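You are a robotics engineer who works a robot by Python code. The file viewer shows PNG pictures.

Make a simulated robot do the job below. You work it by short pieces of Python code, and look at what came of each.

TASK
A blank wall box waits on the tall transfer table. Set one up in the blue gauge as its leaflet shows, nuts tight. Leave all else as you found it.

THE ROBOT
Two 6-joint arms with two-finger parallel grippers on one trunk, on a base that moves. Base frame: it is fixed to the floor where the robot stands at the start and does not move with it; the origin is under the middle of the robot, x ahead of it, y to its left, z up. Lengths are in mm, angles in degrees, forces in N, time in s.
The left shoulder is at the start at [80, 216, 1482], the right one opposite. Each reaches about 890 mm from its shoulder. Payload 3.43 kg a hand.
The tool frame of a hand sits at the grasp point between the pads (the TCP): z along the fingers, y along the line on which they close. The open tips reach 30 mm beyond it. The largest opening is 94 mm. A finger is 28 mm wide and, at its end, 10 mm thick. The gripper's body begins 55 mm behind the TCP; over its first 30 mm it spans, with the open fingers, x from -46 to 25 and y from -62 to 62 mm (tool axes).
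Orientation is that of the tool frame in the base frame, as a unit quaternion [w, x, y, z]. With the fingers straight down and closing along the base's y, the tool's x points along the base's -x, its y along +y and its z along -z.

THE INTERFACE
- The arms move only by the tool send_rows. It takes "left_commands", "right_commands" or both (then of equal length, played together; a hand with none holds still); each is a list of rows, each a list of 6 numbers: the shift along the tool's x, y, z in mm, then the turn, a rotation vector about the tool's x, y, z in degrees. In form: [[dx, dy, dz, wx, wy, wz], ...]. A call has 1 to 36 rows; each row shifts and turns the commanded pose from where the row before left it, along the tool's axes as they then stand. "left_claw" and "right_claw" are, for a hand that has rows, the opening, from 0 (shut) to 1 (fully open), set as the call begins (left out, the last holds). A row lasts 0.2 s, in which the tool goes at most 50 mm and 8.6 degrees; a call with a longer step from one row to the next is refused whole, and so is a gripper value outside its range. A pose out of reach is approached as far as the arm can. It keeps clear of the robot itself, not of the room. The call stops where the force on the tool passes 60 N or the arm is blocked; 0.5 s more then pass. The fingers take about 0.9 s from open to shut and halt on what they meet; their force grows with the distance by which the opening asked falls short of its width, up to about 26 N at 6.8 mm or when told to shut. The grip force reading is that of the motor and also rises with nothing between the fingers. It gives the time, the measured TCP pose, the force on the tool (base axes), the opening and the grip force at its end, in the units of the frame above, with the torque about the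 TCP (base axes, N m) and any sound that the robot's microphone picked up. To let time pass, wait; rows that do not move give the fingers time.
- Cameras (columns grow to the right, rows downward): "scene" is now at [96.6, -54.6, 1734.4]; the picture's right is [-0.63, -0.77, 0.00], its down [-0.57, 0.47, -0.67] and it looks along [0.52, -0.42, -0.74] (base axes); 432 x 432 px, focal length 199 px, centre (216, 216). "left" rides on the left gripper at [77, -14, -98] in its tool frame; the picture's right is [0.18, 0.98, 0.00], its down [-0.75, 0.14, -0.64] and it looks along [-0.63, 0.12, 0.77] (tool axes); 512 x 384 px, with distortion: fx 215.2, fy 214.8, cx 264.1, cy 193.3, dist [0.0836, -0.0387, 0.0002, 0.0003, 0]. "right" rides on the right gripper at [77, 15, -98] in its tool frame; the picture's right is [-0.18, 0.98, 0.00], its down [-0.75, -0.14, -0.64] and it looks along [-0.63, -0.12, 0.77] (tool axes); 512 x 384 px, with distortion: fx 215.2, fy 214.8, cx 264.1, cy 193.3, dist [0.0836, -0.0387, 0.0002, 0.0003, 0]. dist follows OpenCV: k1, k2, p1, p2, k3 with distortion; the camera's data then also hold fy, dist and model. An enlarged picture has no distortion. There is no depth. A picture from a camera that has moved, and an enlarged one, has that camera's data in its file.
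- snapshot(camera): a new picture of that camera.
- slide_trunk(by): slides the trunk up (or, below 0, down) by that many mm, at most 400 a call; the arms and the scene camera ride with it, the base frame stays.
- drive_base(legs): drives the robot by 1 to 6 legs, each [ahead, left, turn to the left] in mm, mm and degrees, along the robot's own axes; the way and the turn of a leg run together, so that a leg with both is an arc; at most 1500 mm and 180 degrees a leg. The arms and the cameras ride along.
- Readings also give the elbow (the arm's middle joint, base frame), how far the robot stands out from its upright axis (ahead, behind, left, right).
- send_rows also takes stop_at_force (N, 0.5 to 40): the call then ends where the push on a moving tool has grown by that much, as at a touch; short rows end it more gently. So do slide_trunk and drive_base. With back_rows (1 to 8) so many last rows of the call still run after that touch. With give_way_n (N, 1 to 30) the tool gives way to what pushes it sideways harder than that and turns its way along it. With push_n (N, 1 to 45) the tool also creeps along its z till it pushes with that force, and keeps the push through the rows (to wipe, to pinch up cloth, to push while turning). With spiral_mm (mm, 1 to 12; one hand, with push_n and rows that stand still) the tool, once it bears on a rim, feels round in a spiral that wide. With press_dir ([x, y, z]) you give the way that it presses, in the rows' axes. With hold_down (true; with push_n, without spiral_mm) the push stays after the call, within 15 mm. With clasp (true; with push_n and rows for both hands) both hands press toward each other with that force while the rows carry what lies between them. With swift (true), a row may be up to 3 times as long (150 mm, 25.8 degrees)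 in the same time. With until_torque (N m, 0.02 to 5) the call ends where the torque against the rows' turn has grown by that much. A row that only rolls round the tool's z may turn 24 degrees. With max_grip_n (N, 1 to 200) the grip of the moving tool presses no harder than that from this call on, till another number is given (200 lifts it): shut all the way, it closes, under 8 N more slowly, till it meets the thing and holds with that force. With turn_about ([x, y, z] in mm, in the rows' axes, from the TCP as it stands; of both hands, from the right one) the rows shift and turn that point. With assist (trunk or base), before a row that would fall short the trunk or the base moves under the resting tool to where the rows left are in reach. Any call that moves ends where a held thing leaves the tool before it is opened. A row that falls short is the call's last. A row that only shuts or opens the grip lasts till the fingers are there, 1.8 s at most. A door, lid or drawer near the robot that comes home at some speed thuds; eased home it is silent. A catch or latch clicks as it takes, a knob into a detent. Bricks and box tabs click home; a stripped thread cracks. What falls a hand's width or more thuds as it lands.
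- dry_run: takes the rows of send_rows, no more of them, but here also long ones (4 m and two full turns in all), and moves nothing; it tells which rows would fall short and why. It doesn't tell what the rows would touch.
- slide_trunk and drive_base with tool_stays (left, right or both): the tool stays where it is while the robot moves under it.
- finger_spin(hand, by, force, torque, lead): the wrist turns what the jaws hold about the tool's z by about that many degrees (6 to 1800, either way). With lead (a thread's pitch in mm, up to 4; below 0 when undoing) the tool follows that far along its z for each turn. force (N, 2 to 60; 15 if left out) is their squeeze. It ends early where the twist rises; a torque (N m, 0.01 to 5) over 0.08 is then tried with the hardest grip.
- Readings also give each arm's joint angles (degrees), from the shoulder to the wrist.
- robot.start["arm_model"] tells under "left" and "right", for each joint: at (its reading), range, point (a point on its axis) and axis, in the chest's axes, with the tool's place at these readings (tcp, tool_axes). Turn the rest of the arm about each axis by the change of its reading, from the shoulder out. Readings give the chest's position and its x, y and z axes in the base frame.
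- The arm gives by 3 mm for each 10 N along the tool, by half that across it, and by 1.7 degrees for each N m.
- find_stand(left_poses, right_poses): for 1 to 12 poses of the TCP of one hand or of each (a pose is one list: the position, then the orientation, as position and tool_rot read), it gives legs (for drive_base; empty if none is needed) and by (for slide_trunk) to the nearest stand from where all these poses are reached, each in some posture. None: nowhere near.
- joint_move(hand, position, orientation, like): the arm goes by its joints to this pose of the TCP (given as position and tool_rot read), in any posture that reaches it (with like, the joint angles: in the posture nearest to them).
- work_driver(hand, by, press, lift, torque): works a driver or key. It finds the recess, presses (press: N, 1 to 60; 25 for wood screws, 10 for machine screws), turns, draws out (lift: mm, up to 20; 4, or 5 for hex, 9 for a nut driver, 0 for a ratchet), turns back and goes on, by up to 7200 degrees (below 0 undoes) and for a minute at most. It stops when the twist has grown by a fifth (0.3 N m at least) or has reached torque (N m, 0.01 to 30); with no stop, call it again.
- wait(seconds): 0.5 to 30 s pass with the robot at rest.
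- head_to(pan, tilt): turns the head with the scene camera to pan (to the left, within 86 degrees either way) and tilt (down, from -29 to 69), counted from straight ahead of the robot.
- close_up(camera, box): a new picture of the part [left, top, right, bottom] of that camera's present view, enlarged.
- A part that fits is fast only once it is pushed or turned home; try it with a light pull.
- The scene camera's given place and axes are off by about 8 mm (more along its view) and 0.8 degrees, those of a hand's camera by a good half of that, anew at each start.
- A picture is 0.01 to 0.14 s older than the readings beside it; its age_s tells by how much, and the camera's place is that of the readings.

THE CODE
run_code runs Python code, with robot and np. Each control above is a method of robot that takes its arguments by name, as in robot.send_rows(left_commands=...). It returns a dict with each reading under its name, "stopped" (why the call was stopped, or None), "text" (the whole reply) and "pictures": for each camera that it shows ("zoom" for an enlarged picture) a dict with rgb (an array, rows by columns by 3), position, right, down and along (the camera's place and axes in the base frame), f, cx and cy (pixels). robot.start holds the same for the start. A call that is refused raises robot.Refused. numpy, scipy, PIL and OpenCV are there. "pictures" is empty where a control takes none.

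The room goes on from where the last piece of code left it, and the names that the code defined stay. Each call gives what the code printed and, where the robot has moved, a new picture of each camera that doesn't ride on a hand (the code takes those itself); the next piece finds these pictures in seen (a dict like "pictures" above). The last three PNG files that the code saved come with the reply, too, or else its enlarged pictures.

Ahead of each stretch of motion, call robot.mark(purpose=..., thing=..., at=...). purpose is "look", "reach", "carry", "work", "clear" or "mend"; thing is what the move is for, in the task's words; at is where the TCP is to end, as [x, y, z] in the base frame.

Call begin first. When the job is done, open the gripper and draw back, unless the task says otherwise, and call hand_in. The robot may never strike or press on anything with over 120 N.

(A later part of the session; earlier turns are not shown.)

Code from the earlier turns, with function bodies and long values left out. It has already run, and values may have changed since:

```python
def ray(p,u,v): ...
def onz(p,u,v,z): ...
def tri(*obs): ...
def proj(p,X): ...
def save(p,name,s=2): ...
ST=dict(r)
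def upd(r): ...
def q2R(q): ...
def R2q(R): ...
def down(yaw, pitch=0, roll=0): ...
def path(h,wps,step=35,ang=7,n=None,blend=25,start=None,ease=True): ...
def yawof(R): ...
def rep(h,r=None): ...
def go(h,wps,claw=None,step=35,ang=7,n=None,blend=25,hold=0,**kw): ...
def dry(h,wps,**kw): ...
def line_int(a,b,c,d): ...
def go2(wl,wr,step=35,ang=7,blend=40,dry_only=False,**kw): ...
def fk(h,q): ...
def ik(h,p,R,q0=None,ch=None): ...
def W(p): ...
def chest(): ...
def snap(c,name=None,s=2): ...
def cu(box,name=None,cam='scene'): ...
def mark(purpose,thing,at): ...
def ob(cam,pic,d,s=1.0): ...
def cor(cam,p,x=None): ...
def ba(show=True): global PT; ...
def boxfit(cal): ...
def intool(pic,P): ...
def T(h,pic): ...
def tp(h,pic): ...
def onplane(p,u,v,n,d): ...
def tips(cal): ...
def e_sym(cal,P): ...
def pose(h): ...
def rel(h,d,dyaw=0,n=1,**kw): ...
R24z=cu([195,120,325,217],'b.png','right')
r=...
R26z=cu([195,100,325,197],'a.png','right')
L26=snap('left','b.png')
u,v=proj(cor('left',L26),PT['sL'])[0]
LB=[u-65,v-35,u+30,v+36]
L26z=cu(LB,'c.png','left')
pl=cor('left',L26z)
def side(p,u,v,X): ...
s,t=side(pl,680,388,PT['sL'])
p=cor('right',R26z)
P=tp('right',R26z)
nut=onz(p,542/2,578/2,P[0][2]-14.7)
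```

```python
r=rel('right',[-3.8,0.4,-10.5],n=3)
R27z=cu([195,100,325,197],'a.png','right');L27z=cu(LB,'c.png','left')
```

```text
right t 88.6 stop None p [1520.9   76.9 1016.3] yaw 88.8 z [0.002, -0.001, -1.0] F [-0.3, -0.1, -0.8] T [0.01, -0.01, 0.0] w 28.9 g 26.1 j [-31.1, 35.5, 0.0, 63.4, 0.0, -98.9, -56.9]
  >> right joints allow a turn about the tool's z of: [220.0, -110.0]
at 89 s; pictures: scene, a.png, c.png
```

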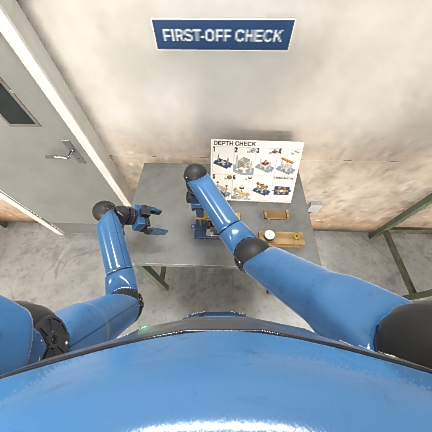

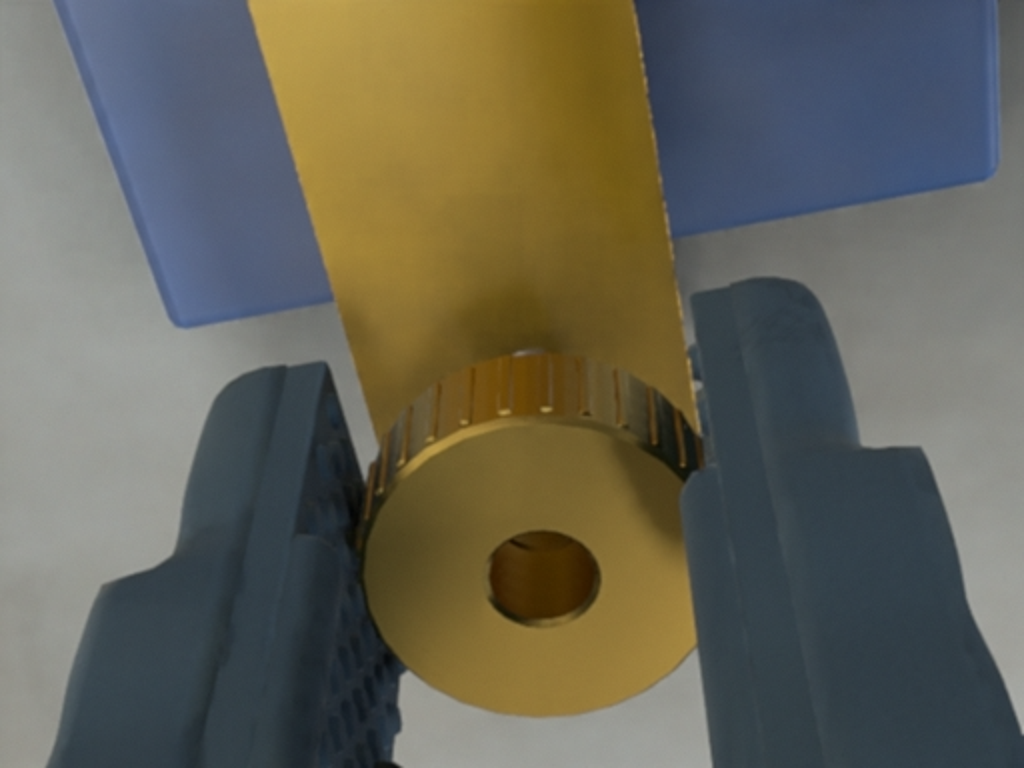

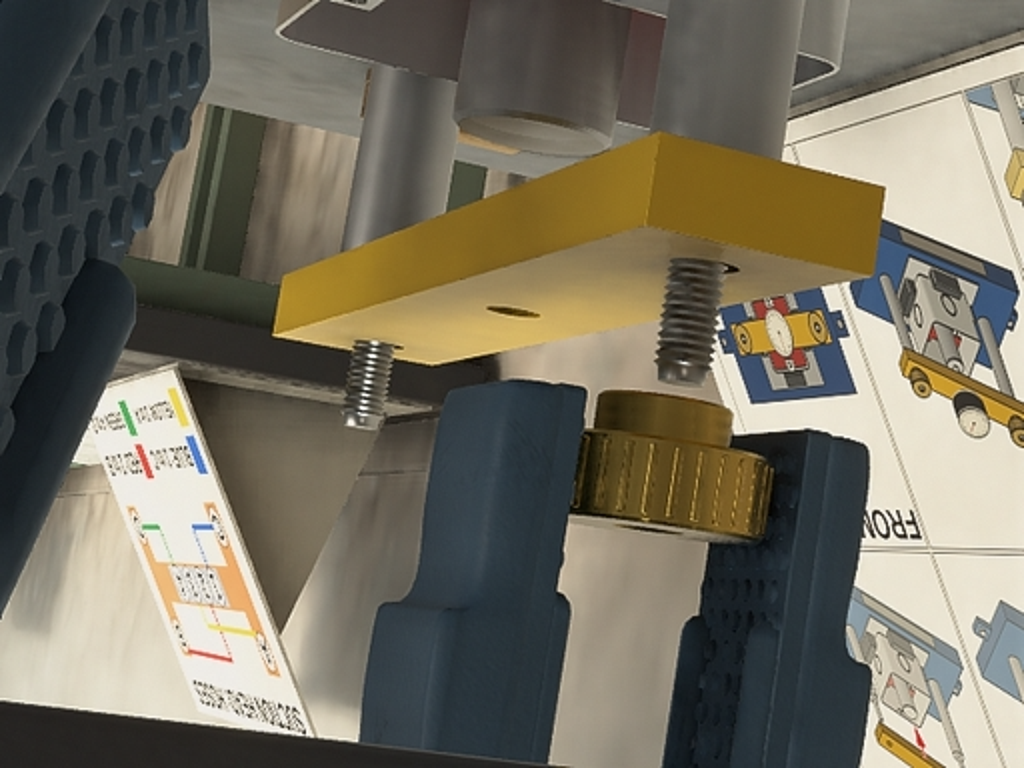

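```python
pl=cor('left',L27z);s,t=side(pl,681,382,PT['sL'])
a,b=[side(pl,*uv,PT['sL'])[0]-s for uv in[(597,395),(733,412)]];print((a+b)/2)
p=cor('right',R27z);P=tp('right',R27z)
nut=onz(p,542/2,578/2,P[0][2]-14.7);zb_=nut[2]-15.5-(a+b)[1]/2-15.5
print(nut-(onz(p,532/2,349/2,zb_)+[.7,3.9,0]))
```

```text
[-1.6  3.1]
[-1.  -0.9 34.1]
at 89 s; pictures: none, as the robot has not moved
```

```python
p,R=pose('right')
r=go('right',[(p+[1.1,1.0,-1.5],None),(p+[1.1,1.0,-10],None)],step=2,blend=0,stop_at_force=5)
R28z=cu([195,100,325,197],'a.png','right');L28z=cu(LB,'c.png','left')
```

```text
right t 90.2 stop None p [1520.5   79.1 1006.6] yaw 88.9 z [0.0, -0.001, -1.0] F [0.7, 0.9, -0.5] T [0.0, 0.06, 0.01] w 28.9 g 25.8 j [-31.3, 35.7, 0.0, 61.7, -0.1, -97.3, -56.7]
  >> right joints allow a turn about the tool's z of: [220.0, -110.0]
at 90 s; pictures: scene, a.png, c.png
```

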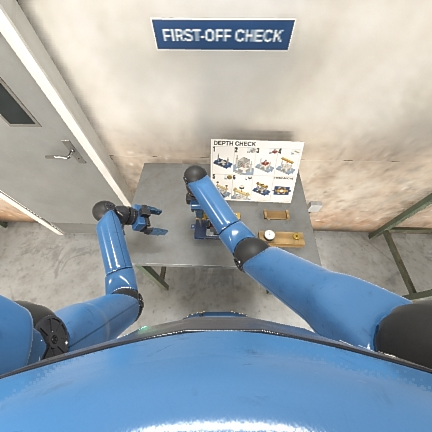

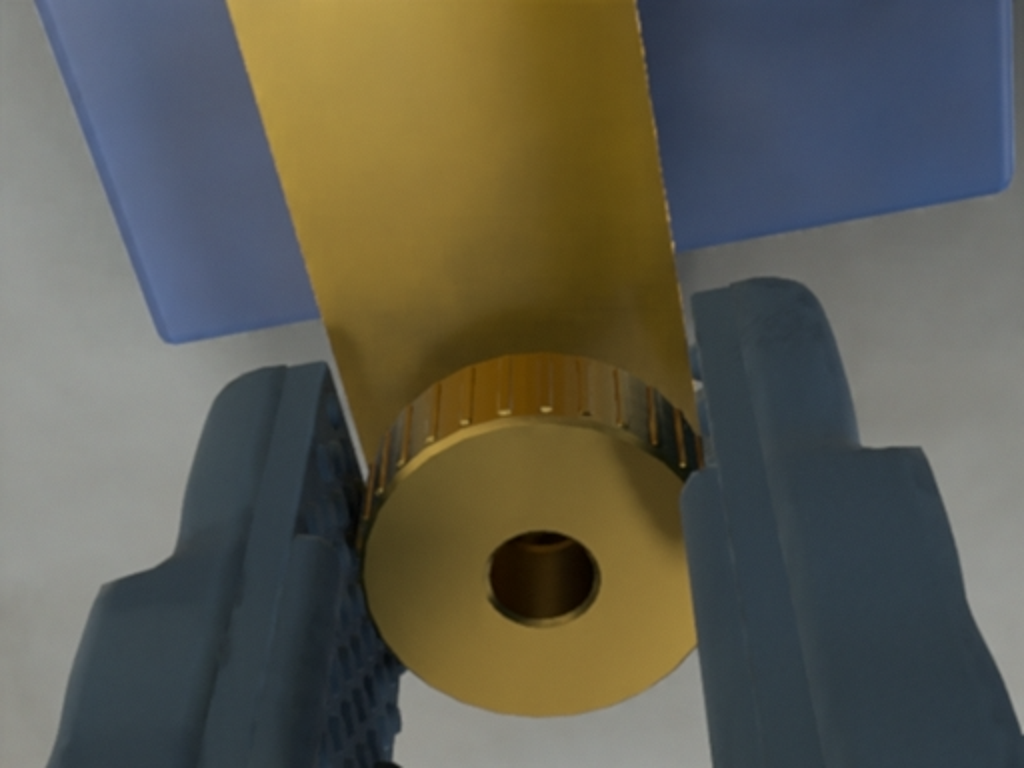

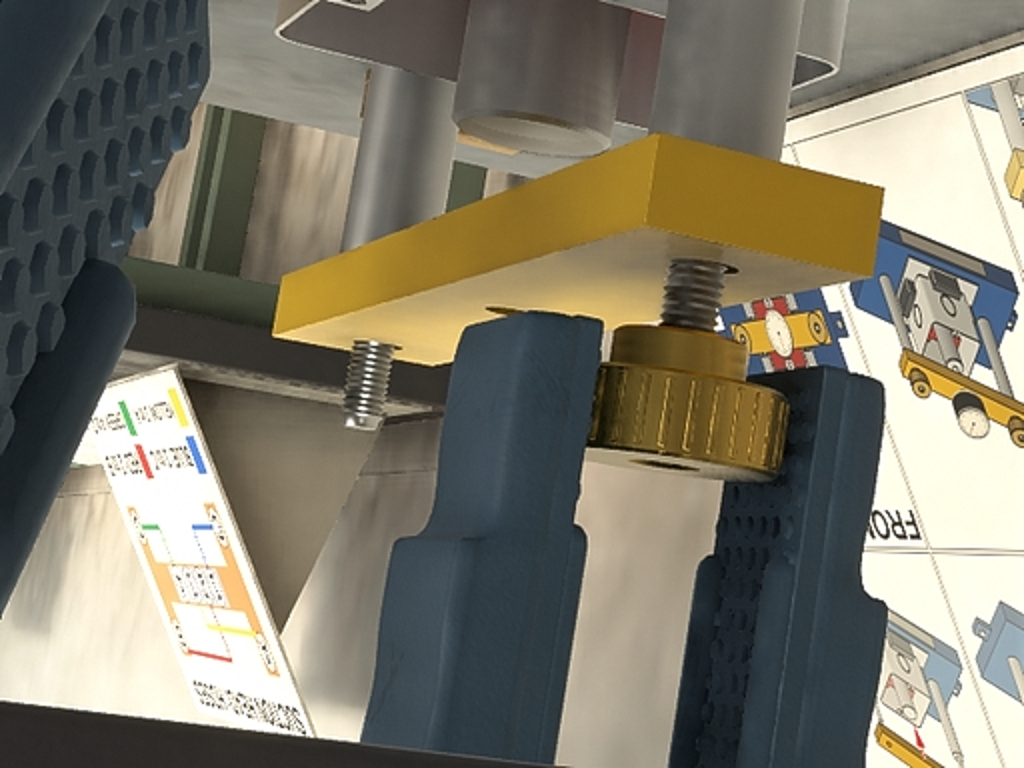

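```python
r=rel('right',[0,0,-6],n=4,stop_at_force=4)
L29z=cu(LB,'c.png','left')
```

```text
right t 91.6 stop stopped in row 4 (right hand): the force on the tool changed by as much as was asked; the commanded pose now lies on the row's line, as far along as the tool got p [1521.    78.7 1002.6] yaw 88.9 z [-0.0, -0.0, -1.0] F [1.7, 2.1, 1.2] T [0.03, -0.01, -0.01] w 28.9 g 26.0 j [-31.3, 36.0, 0.0, 60.2, -0.1, -96.2, -56.7]
  >> right joints allow a turn about the tool's z of: [220.0, -110.0]
  >> stopped in row 4 (right hand): the force on the tool changed by as much as was asked; the commanded pose now lies on the row's line, as far along as the tool got
at 92 s; pictures: scene, c.png
```

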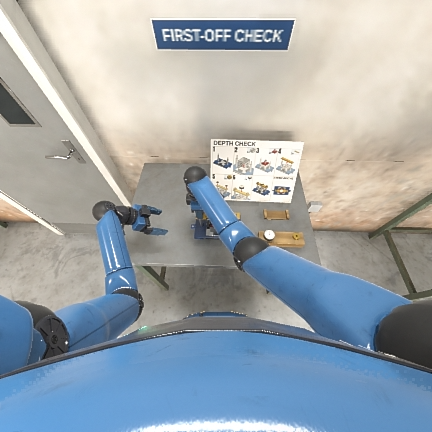

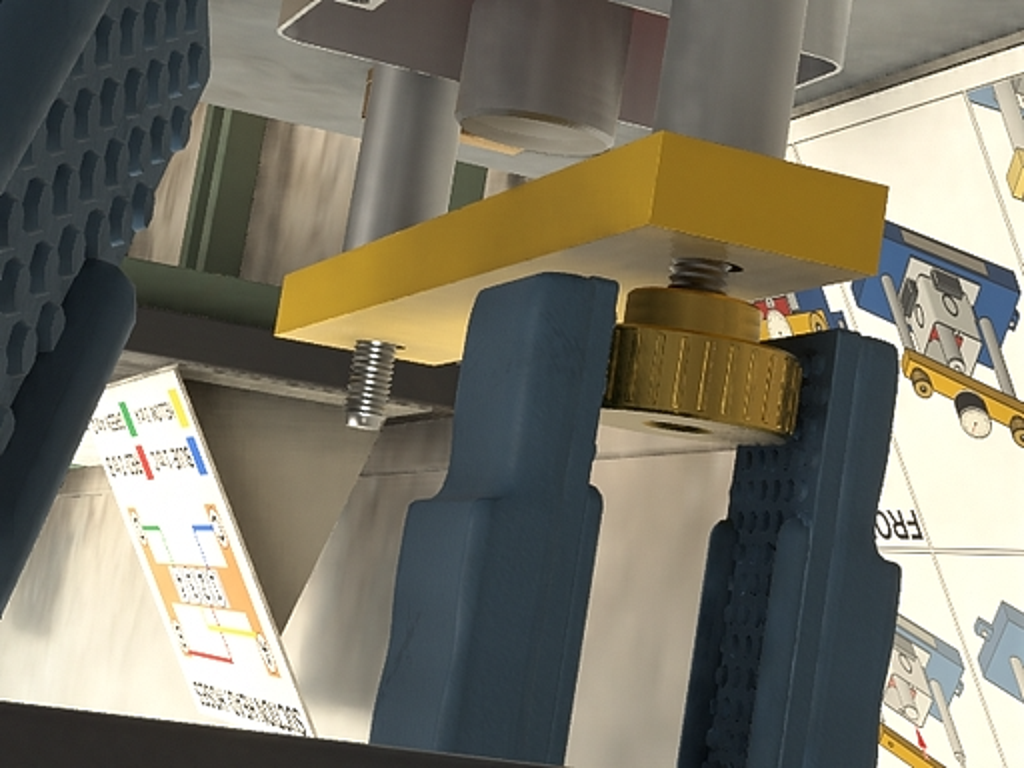

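```python
mark('work','first nut',[1521,79,1000])
r=upd(robot.finger_spin(hand='right',by=360,lead=1.25));rep('right',r)
L30z=cu(LB,'c.png','left');R30z=cu([195,100,325,197],'a.png','right')
```

```text
right t 104.1 stop None p [1520.3   79.5 1000.5] yaw -91.0 z [0.001, -0.002, -1.0] F [0.3, 0.6, -0.1] T [0.01, -0.01, 0.04] w 45.4 g 0.1 j [-31.4, 36.0, 0.0, 59.9, -0.2, -95.9, 123.3]
  >> left_mean force: [-0.02, -0.17, 0.1]
  >> right_mean force: [0.16, 0.18, 0.38]
  >> fingers rolled: 360.0
  >> strokes: 3
at 104 s; pictures: scene, c.png, a.png
```

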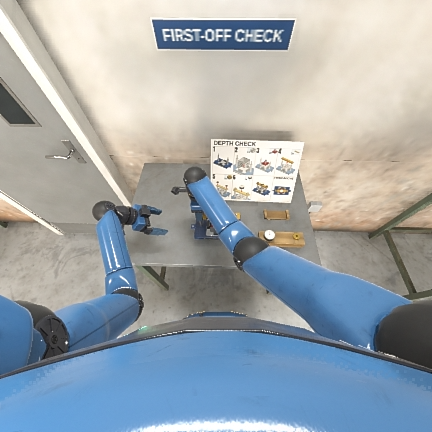

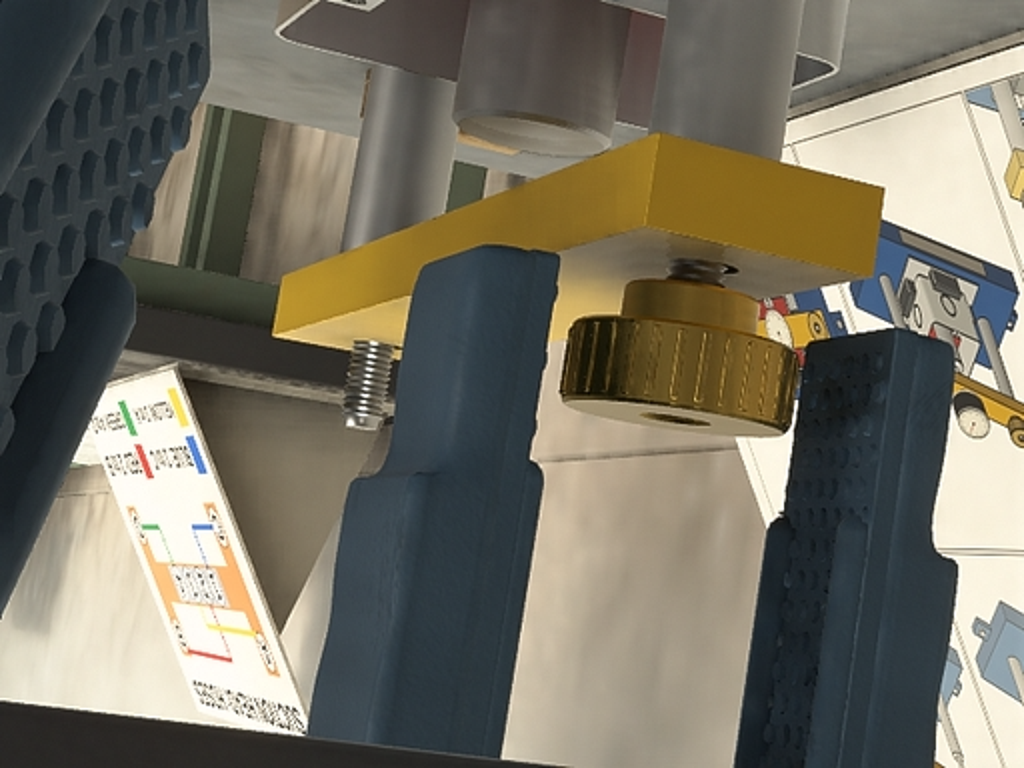

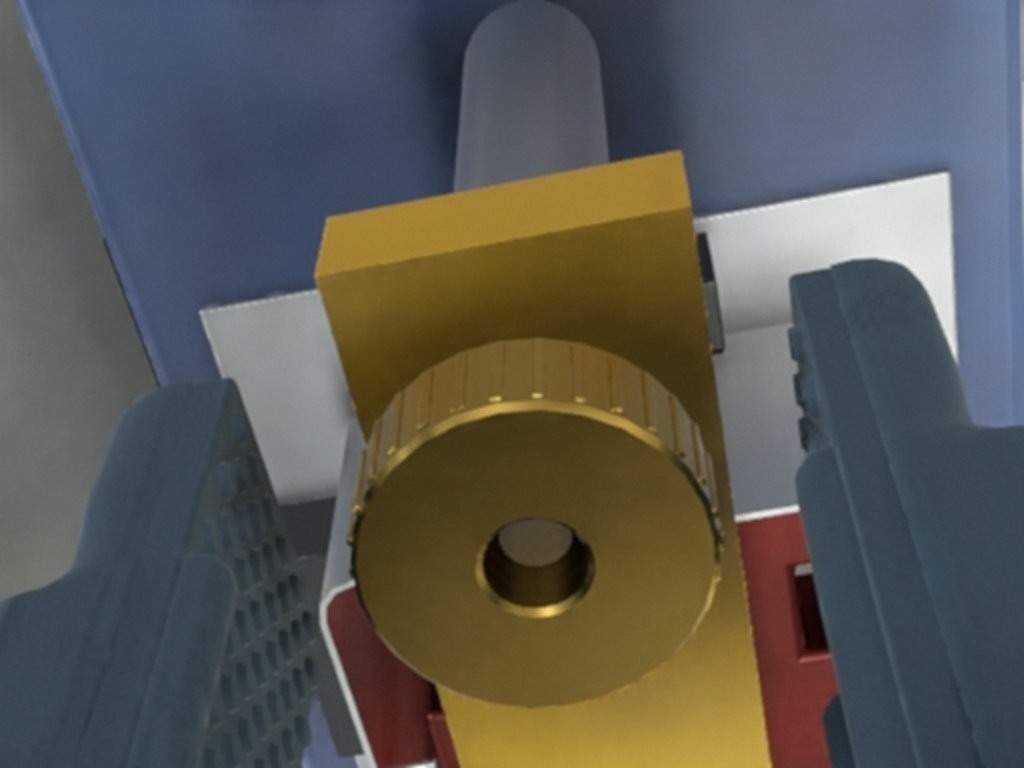

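```python
r=upd(robot.send_rows(right_commands=[[0,0,-3/8,0,0,-22.5]]*8));rep('right',r)
r=upd(robot.finger_spin(hand='right',by=1440,lead=1.25,torque=0.6));rep('right',r)
L31z=cu(LB,'c.png','left');R31z=cu([195,100,325,197],'a.png','right')
```

```text
right t 106.3 stop None p [1521.8   78.8 1003.6] yaw 88.8 z [0.0, 0.001, -1.0] F [-0.7, 0.1, -0.1] T [-0.02, 0.02, -0.01] w 45.4 g 0.1 j [-31.3, 35.9, 0.0, 60.5, 0.0, -96.4, -56.6]
  >> right joints allow a turn about the tool's z of: [220.0, -110.0]
right t 168.1 stop it turns too hard, or the strokes slip, at about 0.50 N m p [1521.9   79.8  998.9] yaw 130.3 z [-0.002, -0.004, -1.0] F [0.3, 0.1, 0.9] T [0.03, 0.01, 0.01] w 46.0 g 0.1 j [-31.4, 36.3, 0.0, 59.0, -0.2, -95.4, -98.0]
  >> left_mean force: [0.23, -0.03, 0.09]
  >> right_mean force: [0.24, -0.02, 1.0]
  >> fingers rolled: 1147.0
  >> strokes: 10
  >> stopped: it turns too hard, or the strokes slip, at about 0.50 N m
at 168 s; pictures: scene, c.png, a.png
```

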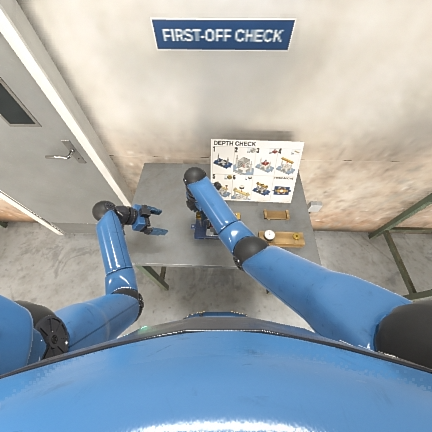

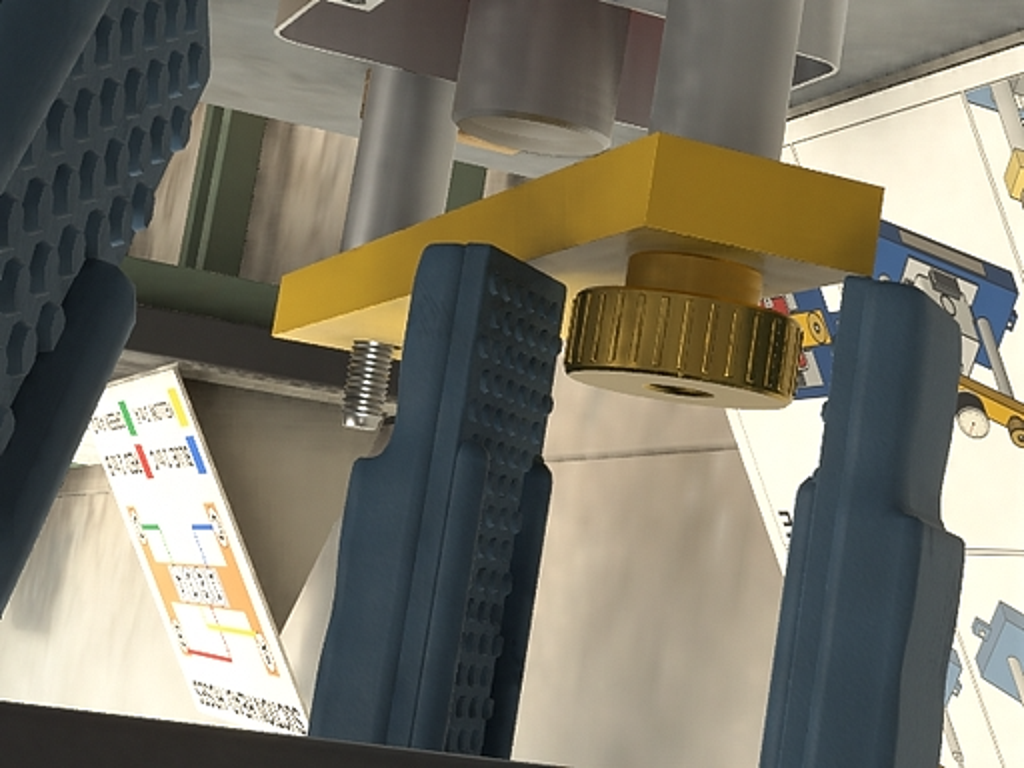

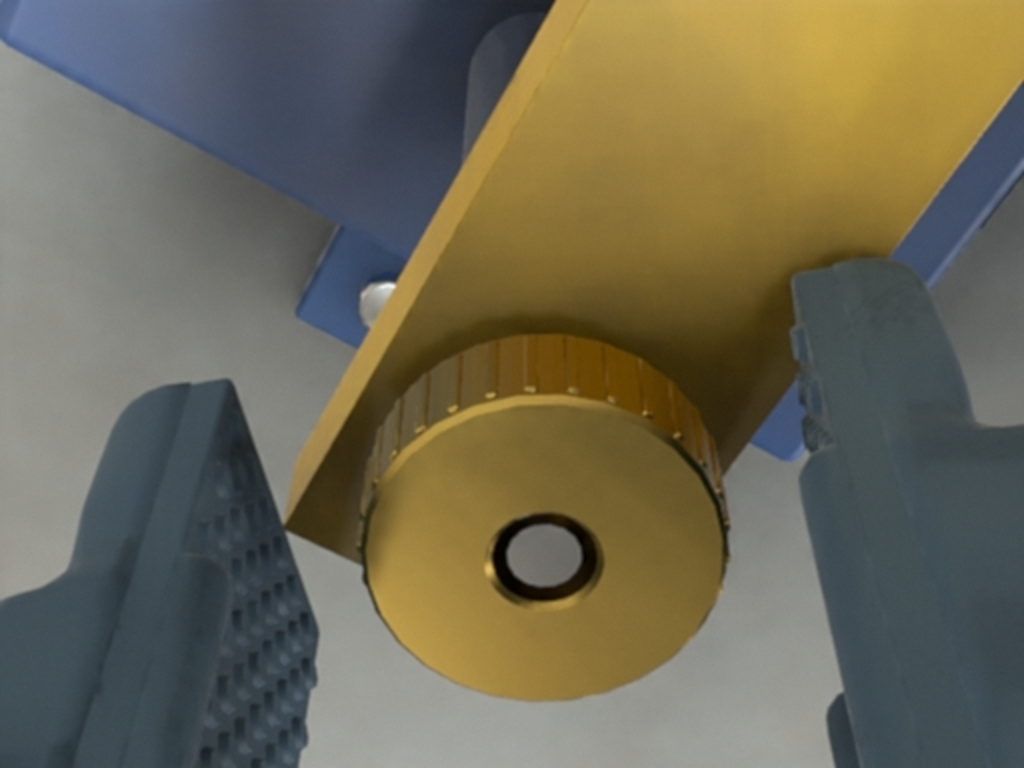

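```python
p,R=pose('right')
WP=[(p+[0,0,40],None),([1500,-130,1035],down(100)),([1454.6,-350.6,965],down(89)),([1454.6,-350.6,945],down(89))]
d=dry('right',WP,blend=20,step=38)
if 'fall short' not in d['text']:
    mark('reach','second nut',[1454.6,-350.6,922])
    r=go('right',WP,blend=20,step=38,claw=0.55)
    R32z=cu([195,85,325,182],'b.png','right')
```

```text
15 every row is in reach
right t 171.5 stop None p [1453.7 -348.   943.9] yaw 89.1 z [0.001, 0.004, -1.0] F [0.5, -0.1, -0.1] T [0.02, 0.02, 0.02] w 51.8 g 0.0 j [18.4, 11.5, 0.0, 87.8, 0.2, -99.2, -106.6]
  >> right joints allow a turn about the tool's z of: [270.0, -60.0]
at 171 s; pictures: scene, b.png
```

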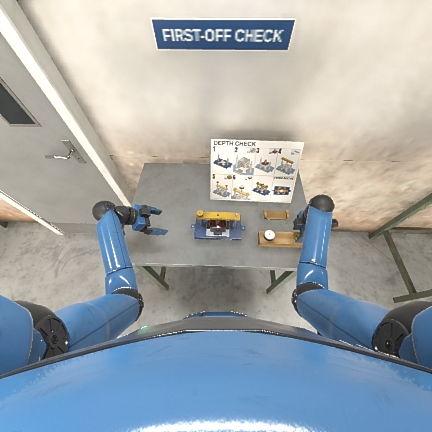

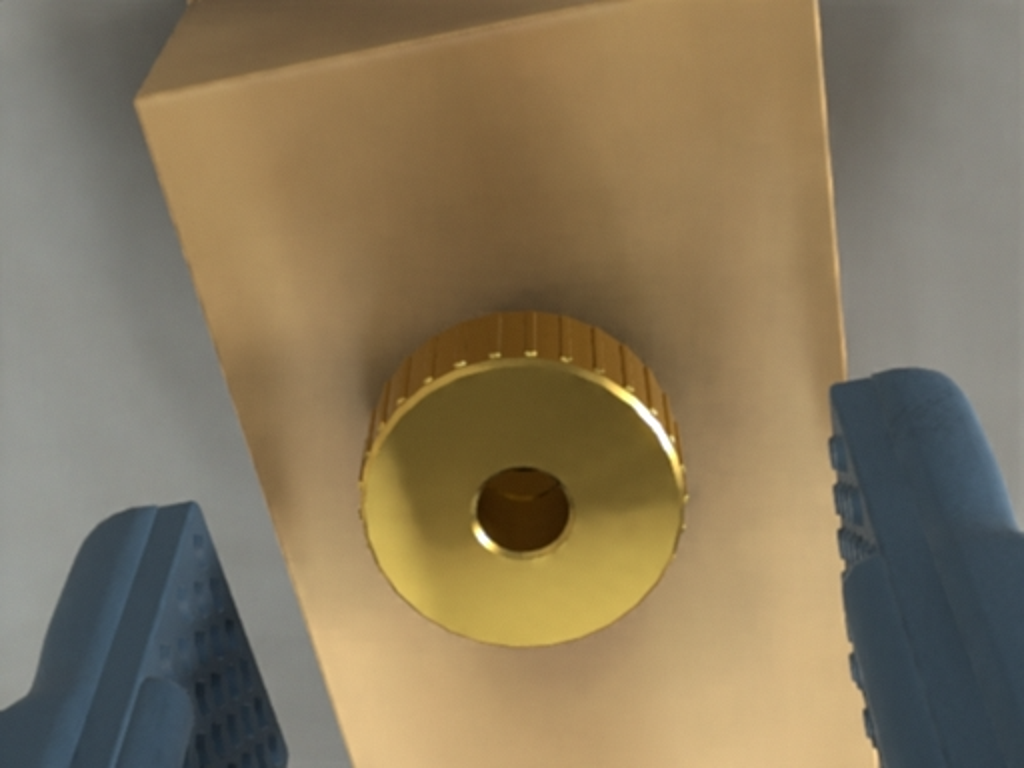

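```python
p=cor('right',R32z);P=tp('right',R32z)
n=onz(p,523/2,511/2,903.5);print(n,np.linalg.norm(onz(p,358/2,500/2,903)-onz(p,689/2,492/2,903)))
r=go('right',[([n[0],n[1],922.5],down(89))],step=11)
R33z=cu([195,120,325,217],'b.png','right')
```

```text
[1454.8 -350.1  903.5] 30.266657797724914
right t 172.2 stop None p [1454.7 -353.2  922.8] yaw 88.7 z [-0.0, -0.003, -1.0] F [-0.6, 0.9, -0.7] T [-0.02, -0.01, -0.01] w 51.8 g 0.2 j [18.7, 11.8, 0.0, 83.8, -0.2, -95.6, -106.6]
  >> right joints allow a turn about the tool's z of: [270.0, -60.0]
at 172 s; pictures: scene, b.png
```

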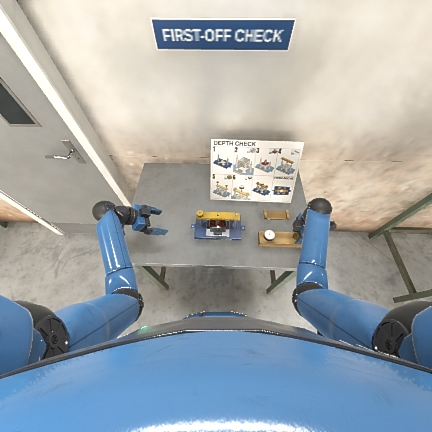

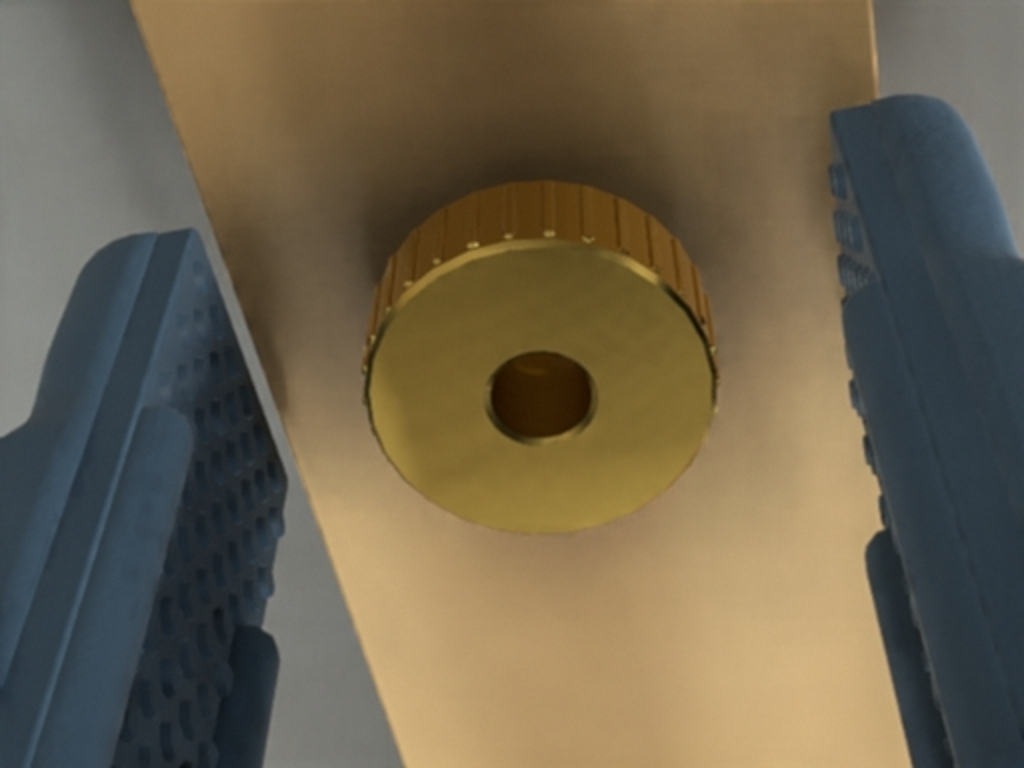

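```python
p=cor('right',T('right',R33z))
for z in (18,19,20,21): print(z,onz(p,541/2,397/2,z),np.linalg.norm(onz(p,362/2,390/2,z+.5)-onz(p,720/2,385/2,z+.5)))
o=onz(p,541/2,397/2,19.2)
r=upd(robot.send_rows(right_commands=[[float(o[0])*0.75,0,0,0,0,0]]));rep('right')
R34z=cu([195,120,325,217],'b.png','right')
```

```text
18 [-0.5  0.1 18. ] 29.520029080070895
19 [-1.1 -0.1 19. ] 29.769663599701104
20 [-1.8 -0.2 20. ] 30.019298119331314
21 [-2.4 -0.3 21. ] 30.268932638961527
right t 172.5 stop None p [1454.5 -353.2  922.8] yaw 88.8 z [-0.0, -0.002, -1.0] F [-0.4, -0.5, -0.5] T [0.0, 0.06, 0.02] w 51.8 g 0.2 j [18.7, 11.8, 0.0, 83.8, -0.1, -95.6, -106.6]
at 173 s; pictures: scene, b.png
```

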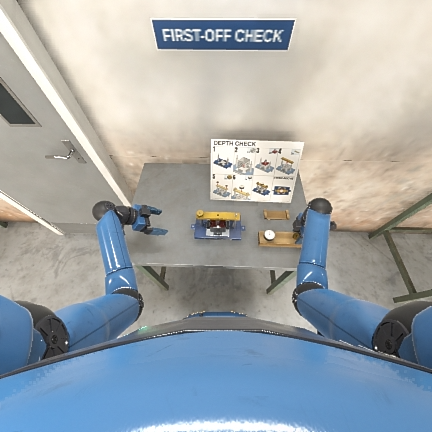

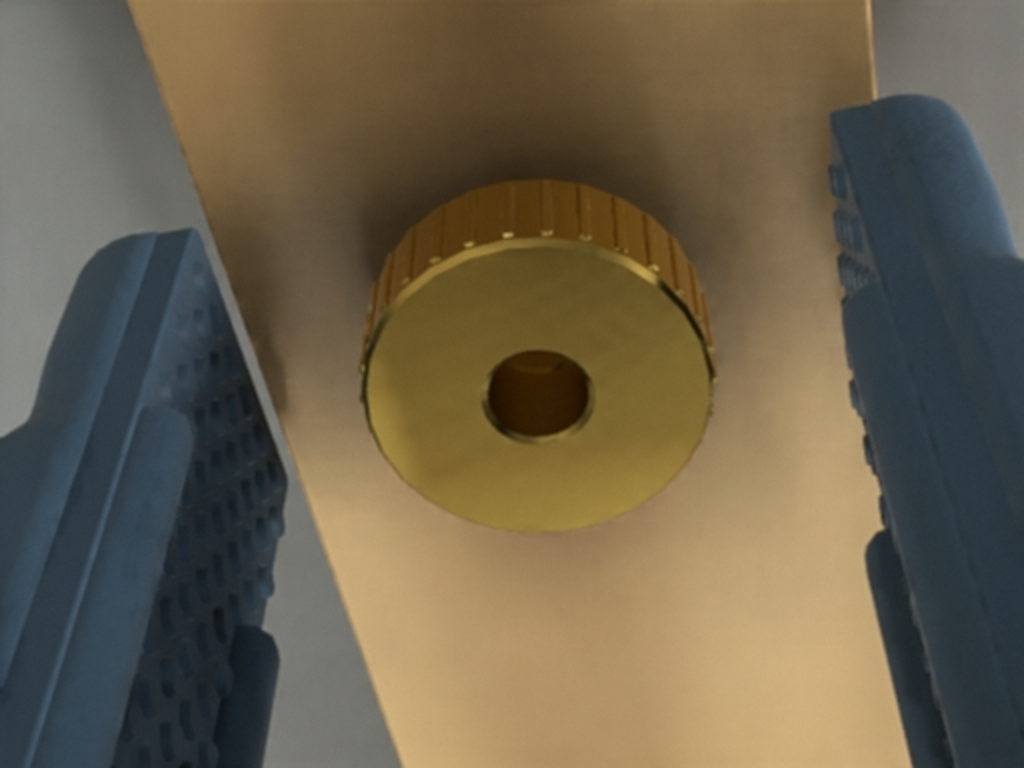

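```python
r=upd(robot.send_rows(right_commands=[[-0.7,0,0,0,0,0],[0]*6,[0]*6,[0]*6],right_claw=0));rep('right',r)
R35z=cu([195,120,325,217],'b.png','right')
p,R=pose('right')
WP=[(p+[0,0,50],None),([1490,-210,1035],None),([1516,-100,1040],None),([1517,-77.7,1028],down(89))]
d=dry('right',WP,blend=20,step=32)
if 'fall short' not in d['text'] and 27<ST['right_gripper_width']<31 and ST['right_gripper_force']>20:
    mark('carry','second nut',[1518,-77.7,1007])
    r=go('right',WP,blend=20,step=32)
    R36z=cu([195,100,325,197],'a.png','right');u,v=proj(cor('left',L26),PT['sR'])[0];LB2=[u-38,v-25,u+38,v+32];L36z=cu(LB2,'c.png','left')
```

```text
right t 174.6 stop None p [1454.9 -352.6  923.2] yaw 88.8 z [-0.001, -0.002, -1.0] F [0.5, 0.7, 4.2] T [0.01, 0.0, 0.03] w 29.2 g 26.4 j [18.6, 11.9, 0.0, 83.8, -0.1, -95.6, -106.5]
  >> left_mean force: [-0.26, 0.04, -0.26]
  >> right_mean force: [0.23, 0.35, 0.67]
  >> right joints allow a turn about the tool's z of: [270.0, -60.0]
12 every row is in reach
right t 177.5 stop None p [1517.6  -76.2 1025.7] yaw 88.8 z [-0.001, -0.004, -1.0] F [-0.5, -0.6, -0.8] T [-0.01, 0.01, -0.01] w 29.2 g 26.1 j [-16.1, 24.0, 0.0, 84.5, -0.1, -108.6, -71.8]
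  >> right joints allow a turn about the tool's z of: [240.0, -100.0]
at 178 s; pictures: scene, b.png, a.png, c.png
```

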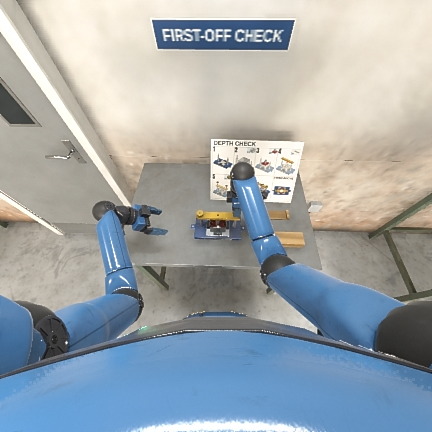

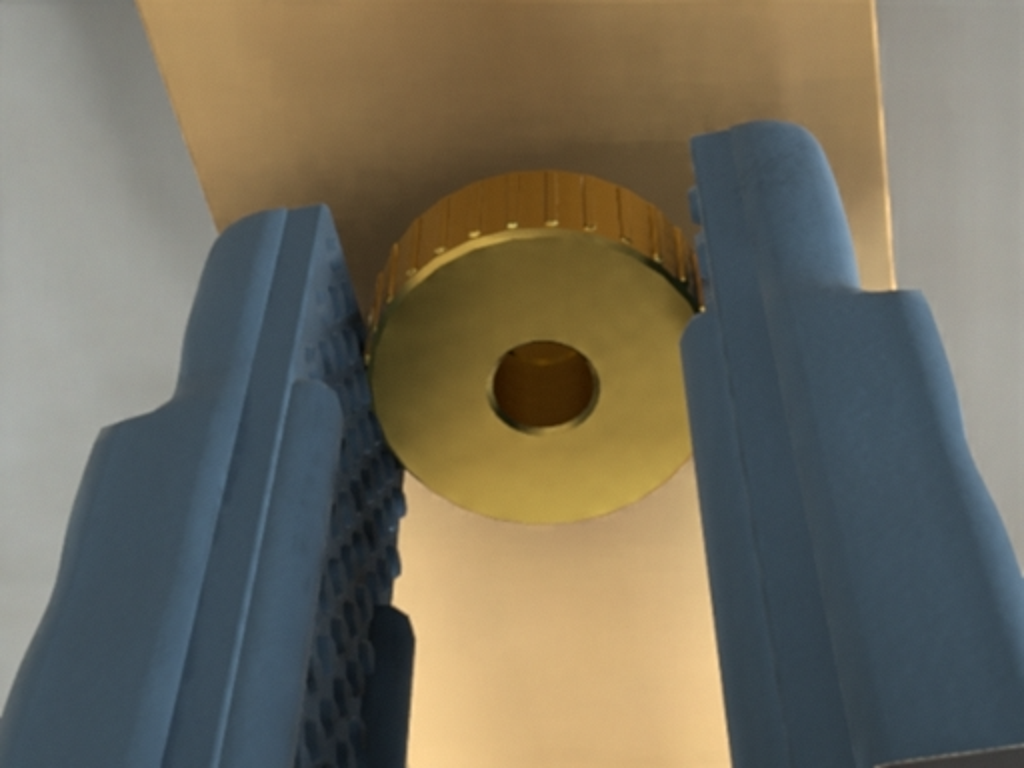

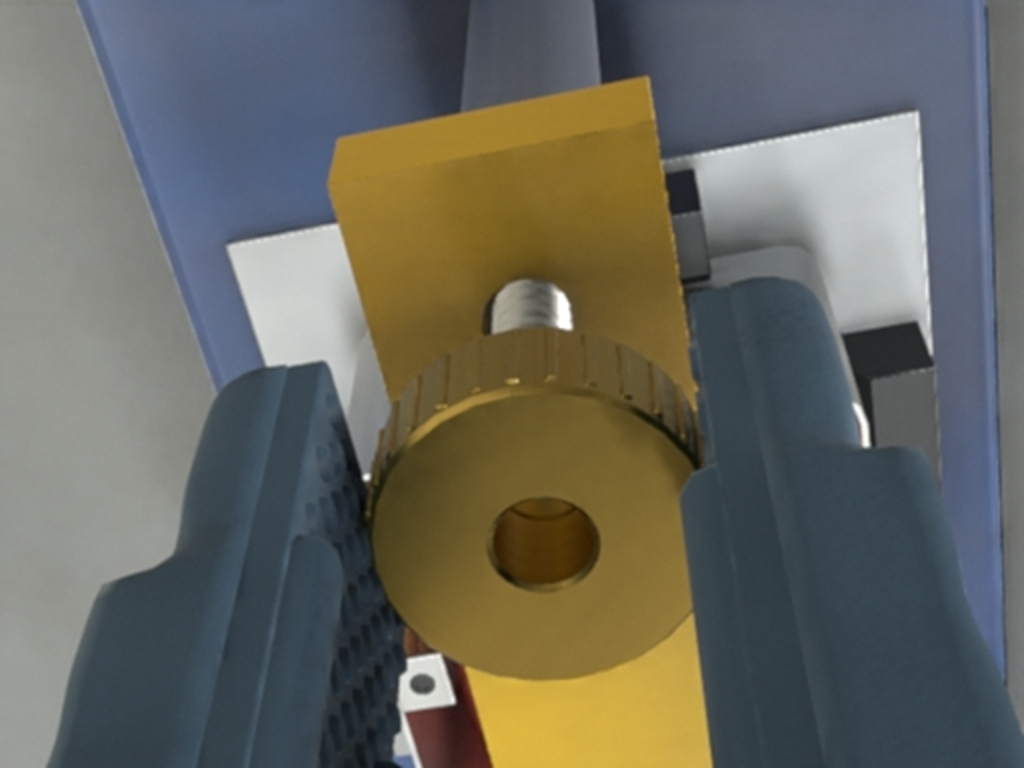

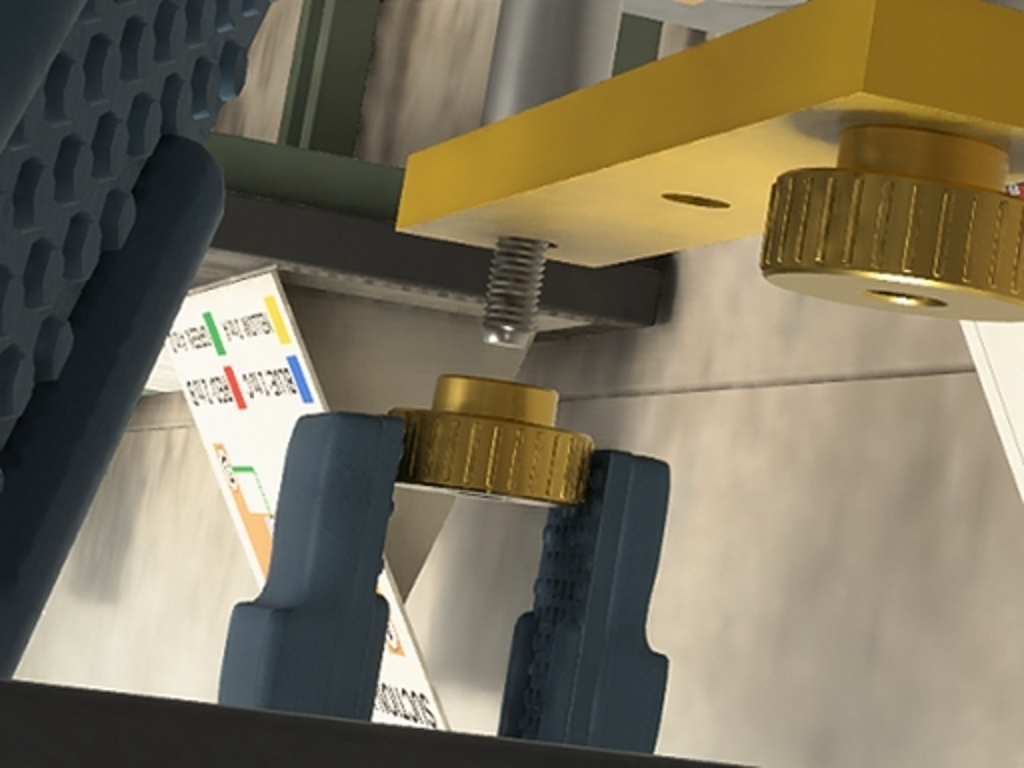

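```python
pl=cor('left',L36z);s,t=side(pl,507,345,PT['sR'])
a,b=[side(pl,*uv,PT['sR'])[0]-s for uv in[(436,377),(559,392)]];print((a+b)/2,np.round(t,2).tolist())
p=cor('right',R36z);P=tp('right',R36z)
nut=onz(p,543/2,544/2,P[0][2]-20.5);zb_=nut[2]-15.5-(a+b)[1]/2-15.5
print(nut-(onz(p,531/2,279/2,zb_)+[.7,3.9,0]),onz(cor('right',T('right',R36z)),543/2,544/2,20.5))
print('bridge width',np.linalg.norm(onz(p,328/2,184/2,zb_)-onz(p,655/2,120/2,zb_)))
```

```text
[-0.4  6.1] [0.97, 0.24, 0.0]
[-0.4  2.8 37.1] [-1.2  0.1 20.5]
bridge width 31.267261068821917
at 178 s; pictures: none, as the robot has not moved
```

```python
r=rel('right',[0.3,-2.3,-3.5],n=2)
R37z=cu([195,100,325,197],'a.png','right');L37z=cu(LB2,'c.png','left')
```

```text
right t 178.4 stop None p [1517.1  -79.5 1023.2] yaw 89.3 z [-0.001, -0.003, -1.0] F [0.5, -0.7, 0.1] T [0.01, 0.04, -0.02] w 29.2 g 26.7 j [-15.8, 23.7, 0.0, 84.4, -0.1, -108.2, -72.5]
  >> right joints allow a turn about the tool's z of: [240.0, -100.0]
at 178 s; pictures: scene, a.png, c.png
```

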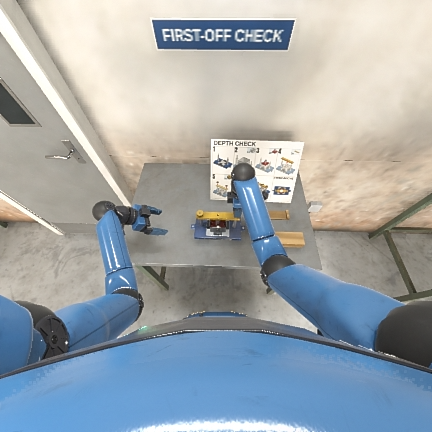

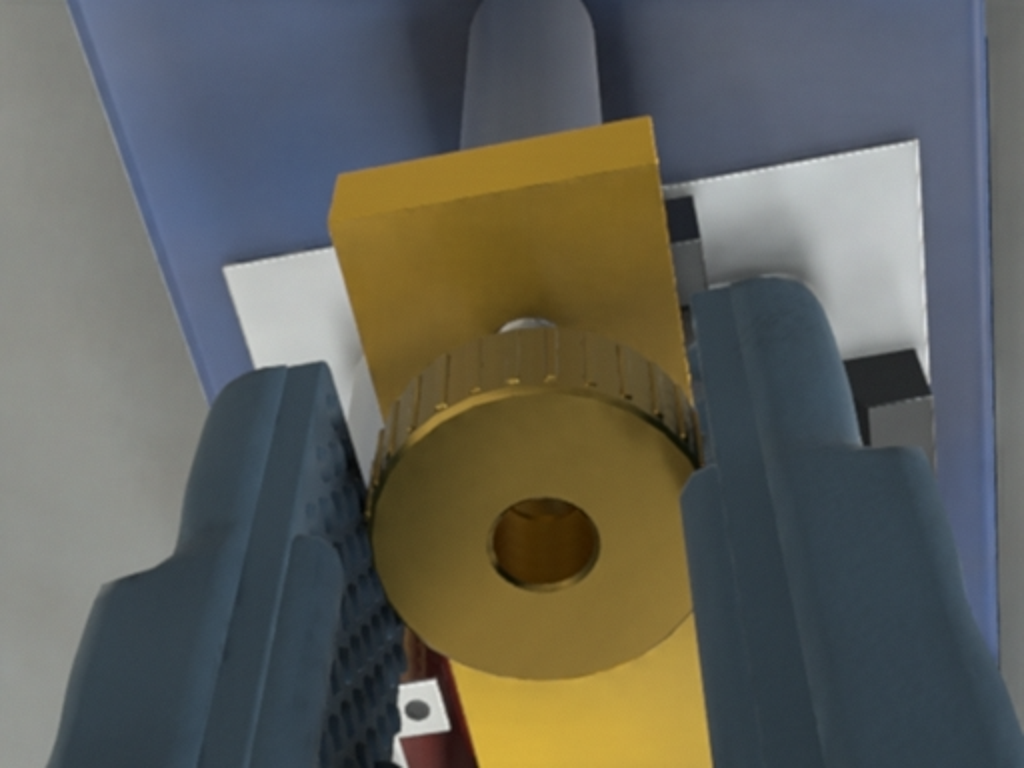

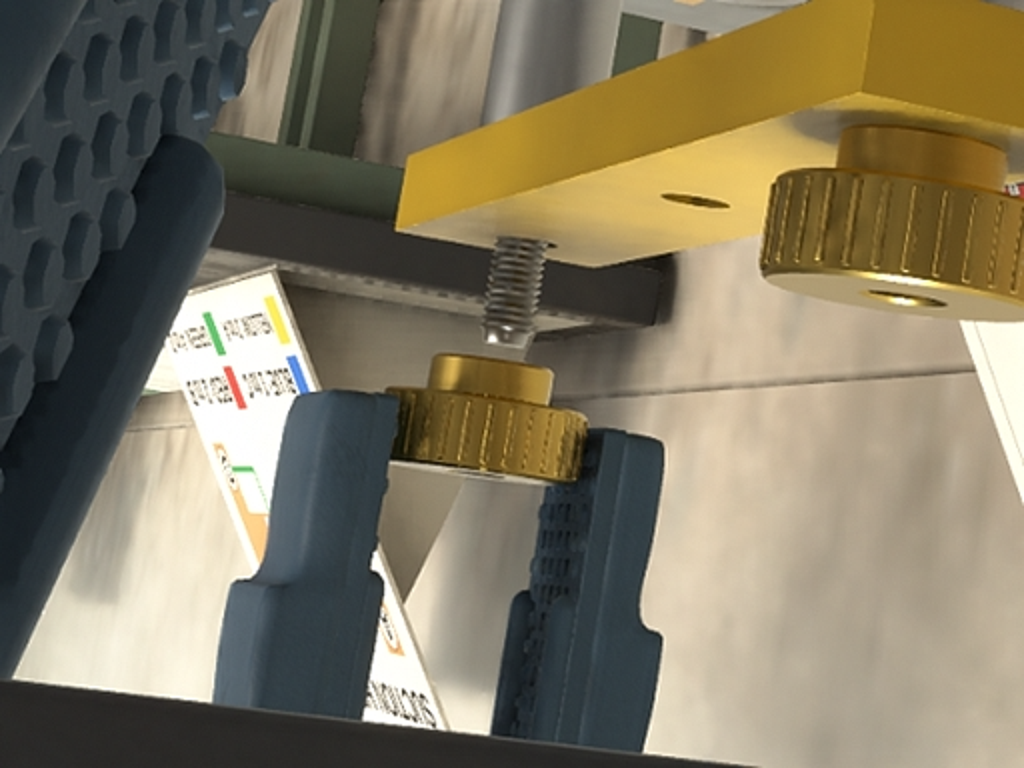

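```python
pl=cor('left',L37z);s,t=side(pl,507,345,PT['sR'])
a,b=[side(pl,*uv,PT['sR'])[0]-s for uv in[(431,355),(554,370)]];m=(a+b)/2;print(m)
p=cor('right',R37z);P=tp('right',R37z)
nut=onz(p,543/2,544/2,P[0][2]-20.5);zb_=nut[2]-15.5-m[1]-15.5
o=nut-(onz(p,529/2,318/2,zb_)+[.7,3.9,0]);print(o)
ox=(o[0]+(m[0]-t[1]*o[1])/t[0])/2;print(ox)
p,R=pose('right')
r=go('right',[(p+[-ox*.9,-o[1]*.7,-1.5],None),(p+[-ox*.9,-o[1]*.7,-18],None)],step=2,blend=0,stop_at_force=4)
R38z=cu([195,100,325,197],'a.png','right');L38z=cu(LB2,'c.png','left')
```

```text
[-1.6  2.9]
[-1.2  0.2 33.9]
-1.442974438812819
right t 181.2 stop stopped in row 11 (right hand): the force on the tool changed by as much as was asked; the commanded pose now lies on the row's line, as far along as the tool got p [1518.6  -79.6 1010.1] yaw 89.2 z [-0.0, -0.004, -1.0] F [0.1, 0.0, 1.6] T [0.0, -0.01, 0.02] w 29.2 g 26.3 j [-15.8, 23.5, 0.0, 82.2, -0.1, -105.7, -72.6]
  >> right joints allow a turn about the tool's z of: [240.0, -100.0]
  >> stopped in row 11 (right hand): the force on the tool changed by as much as was asked; the commanded pose now lies on the row's line, as far along as the tool got
at 181 s; pictures: scene, a.png, c.png
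```

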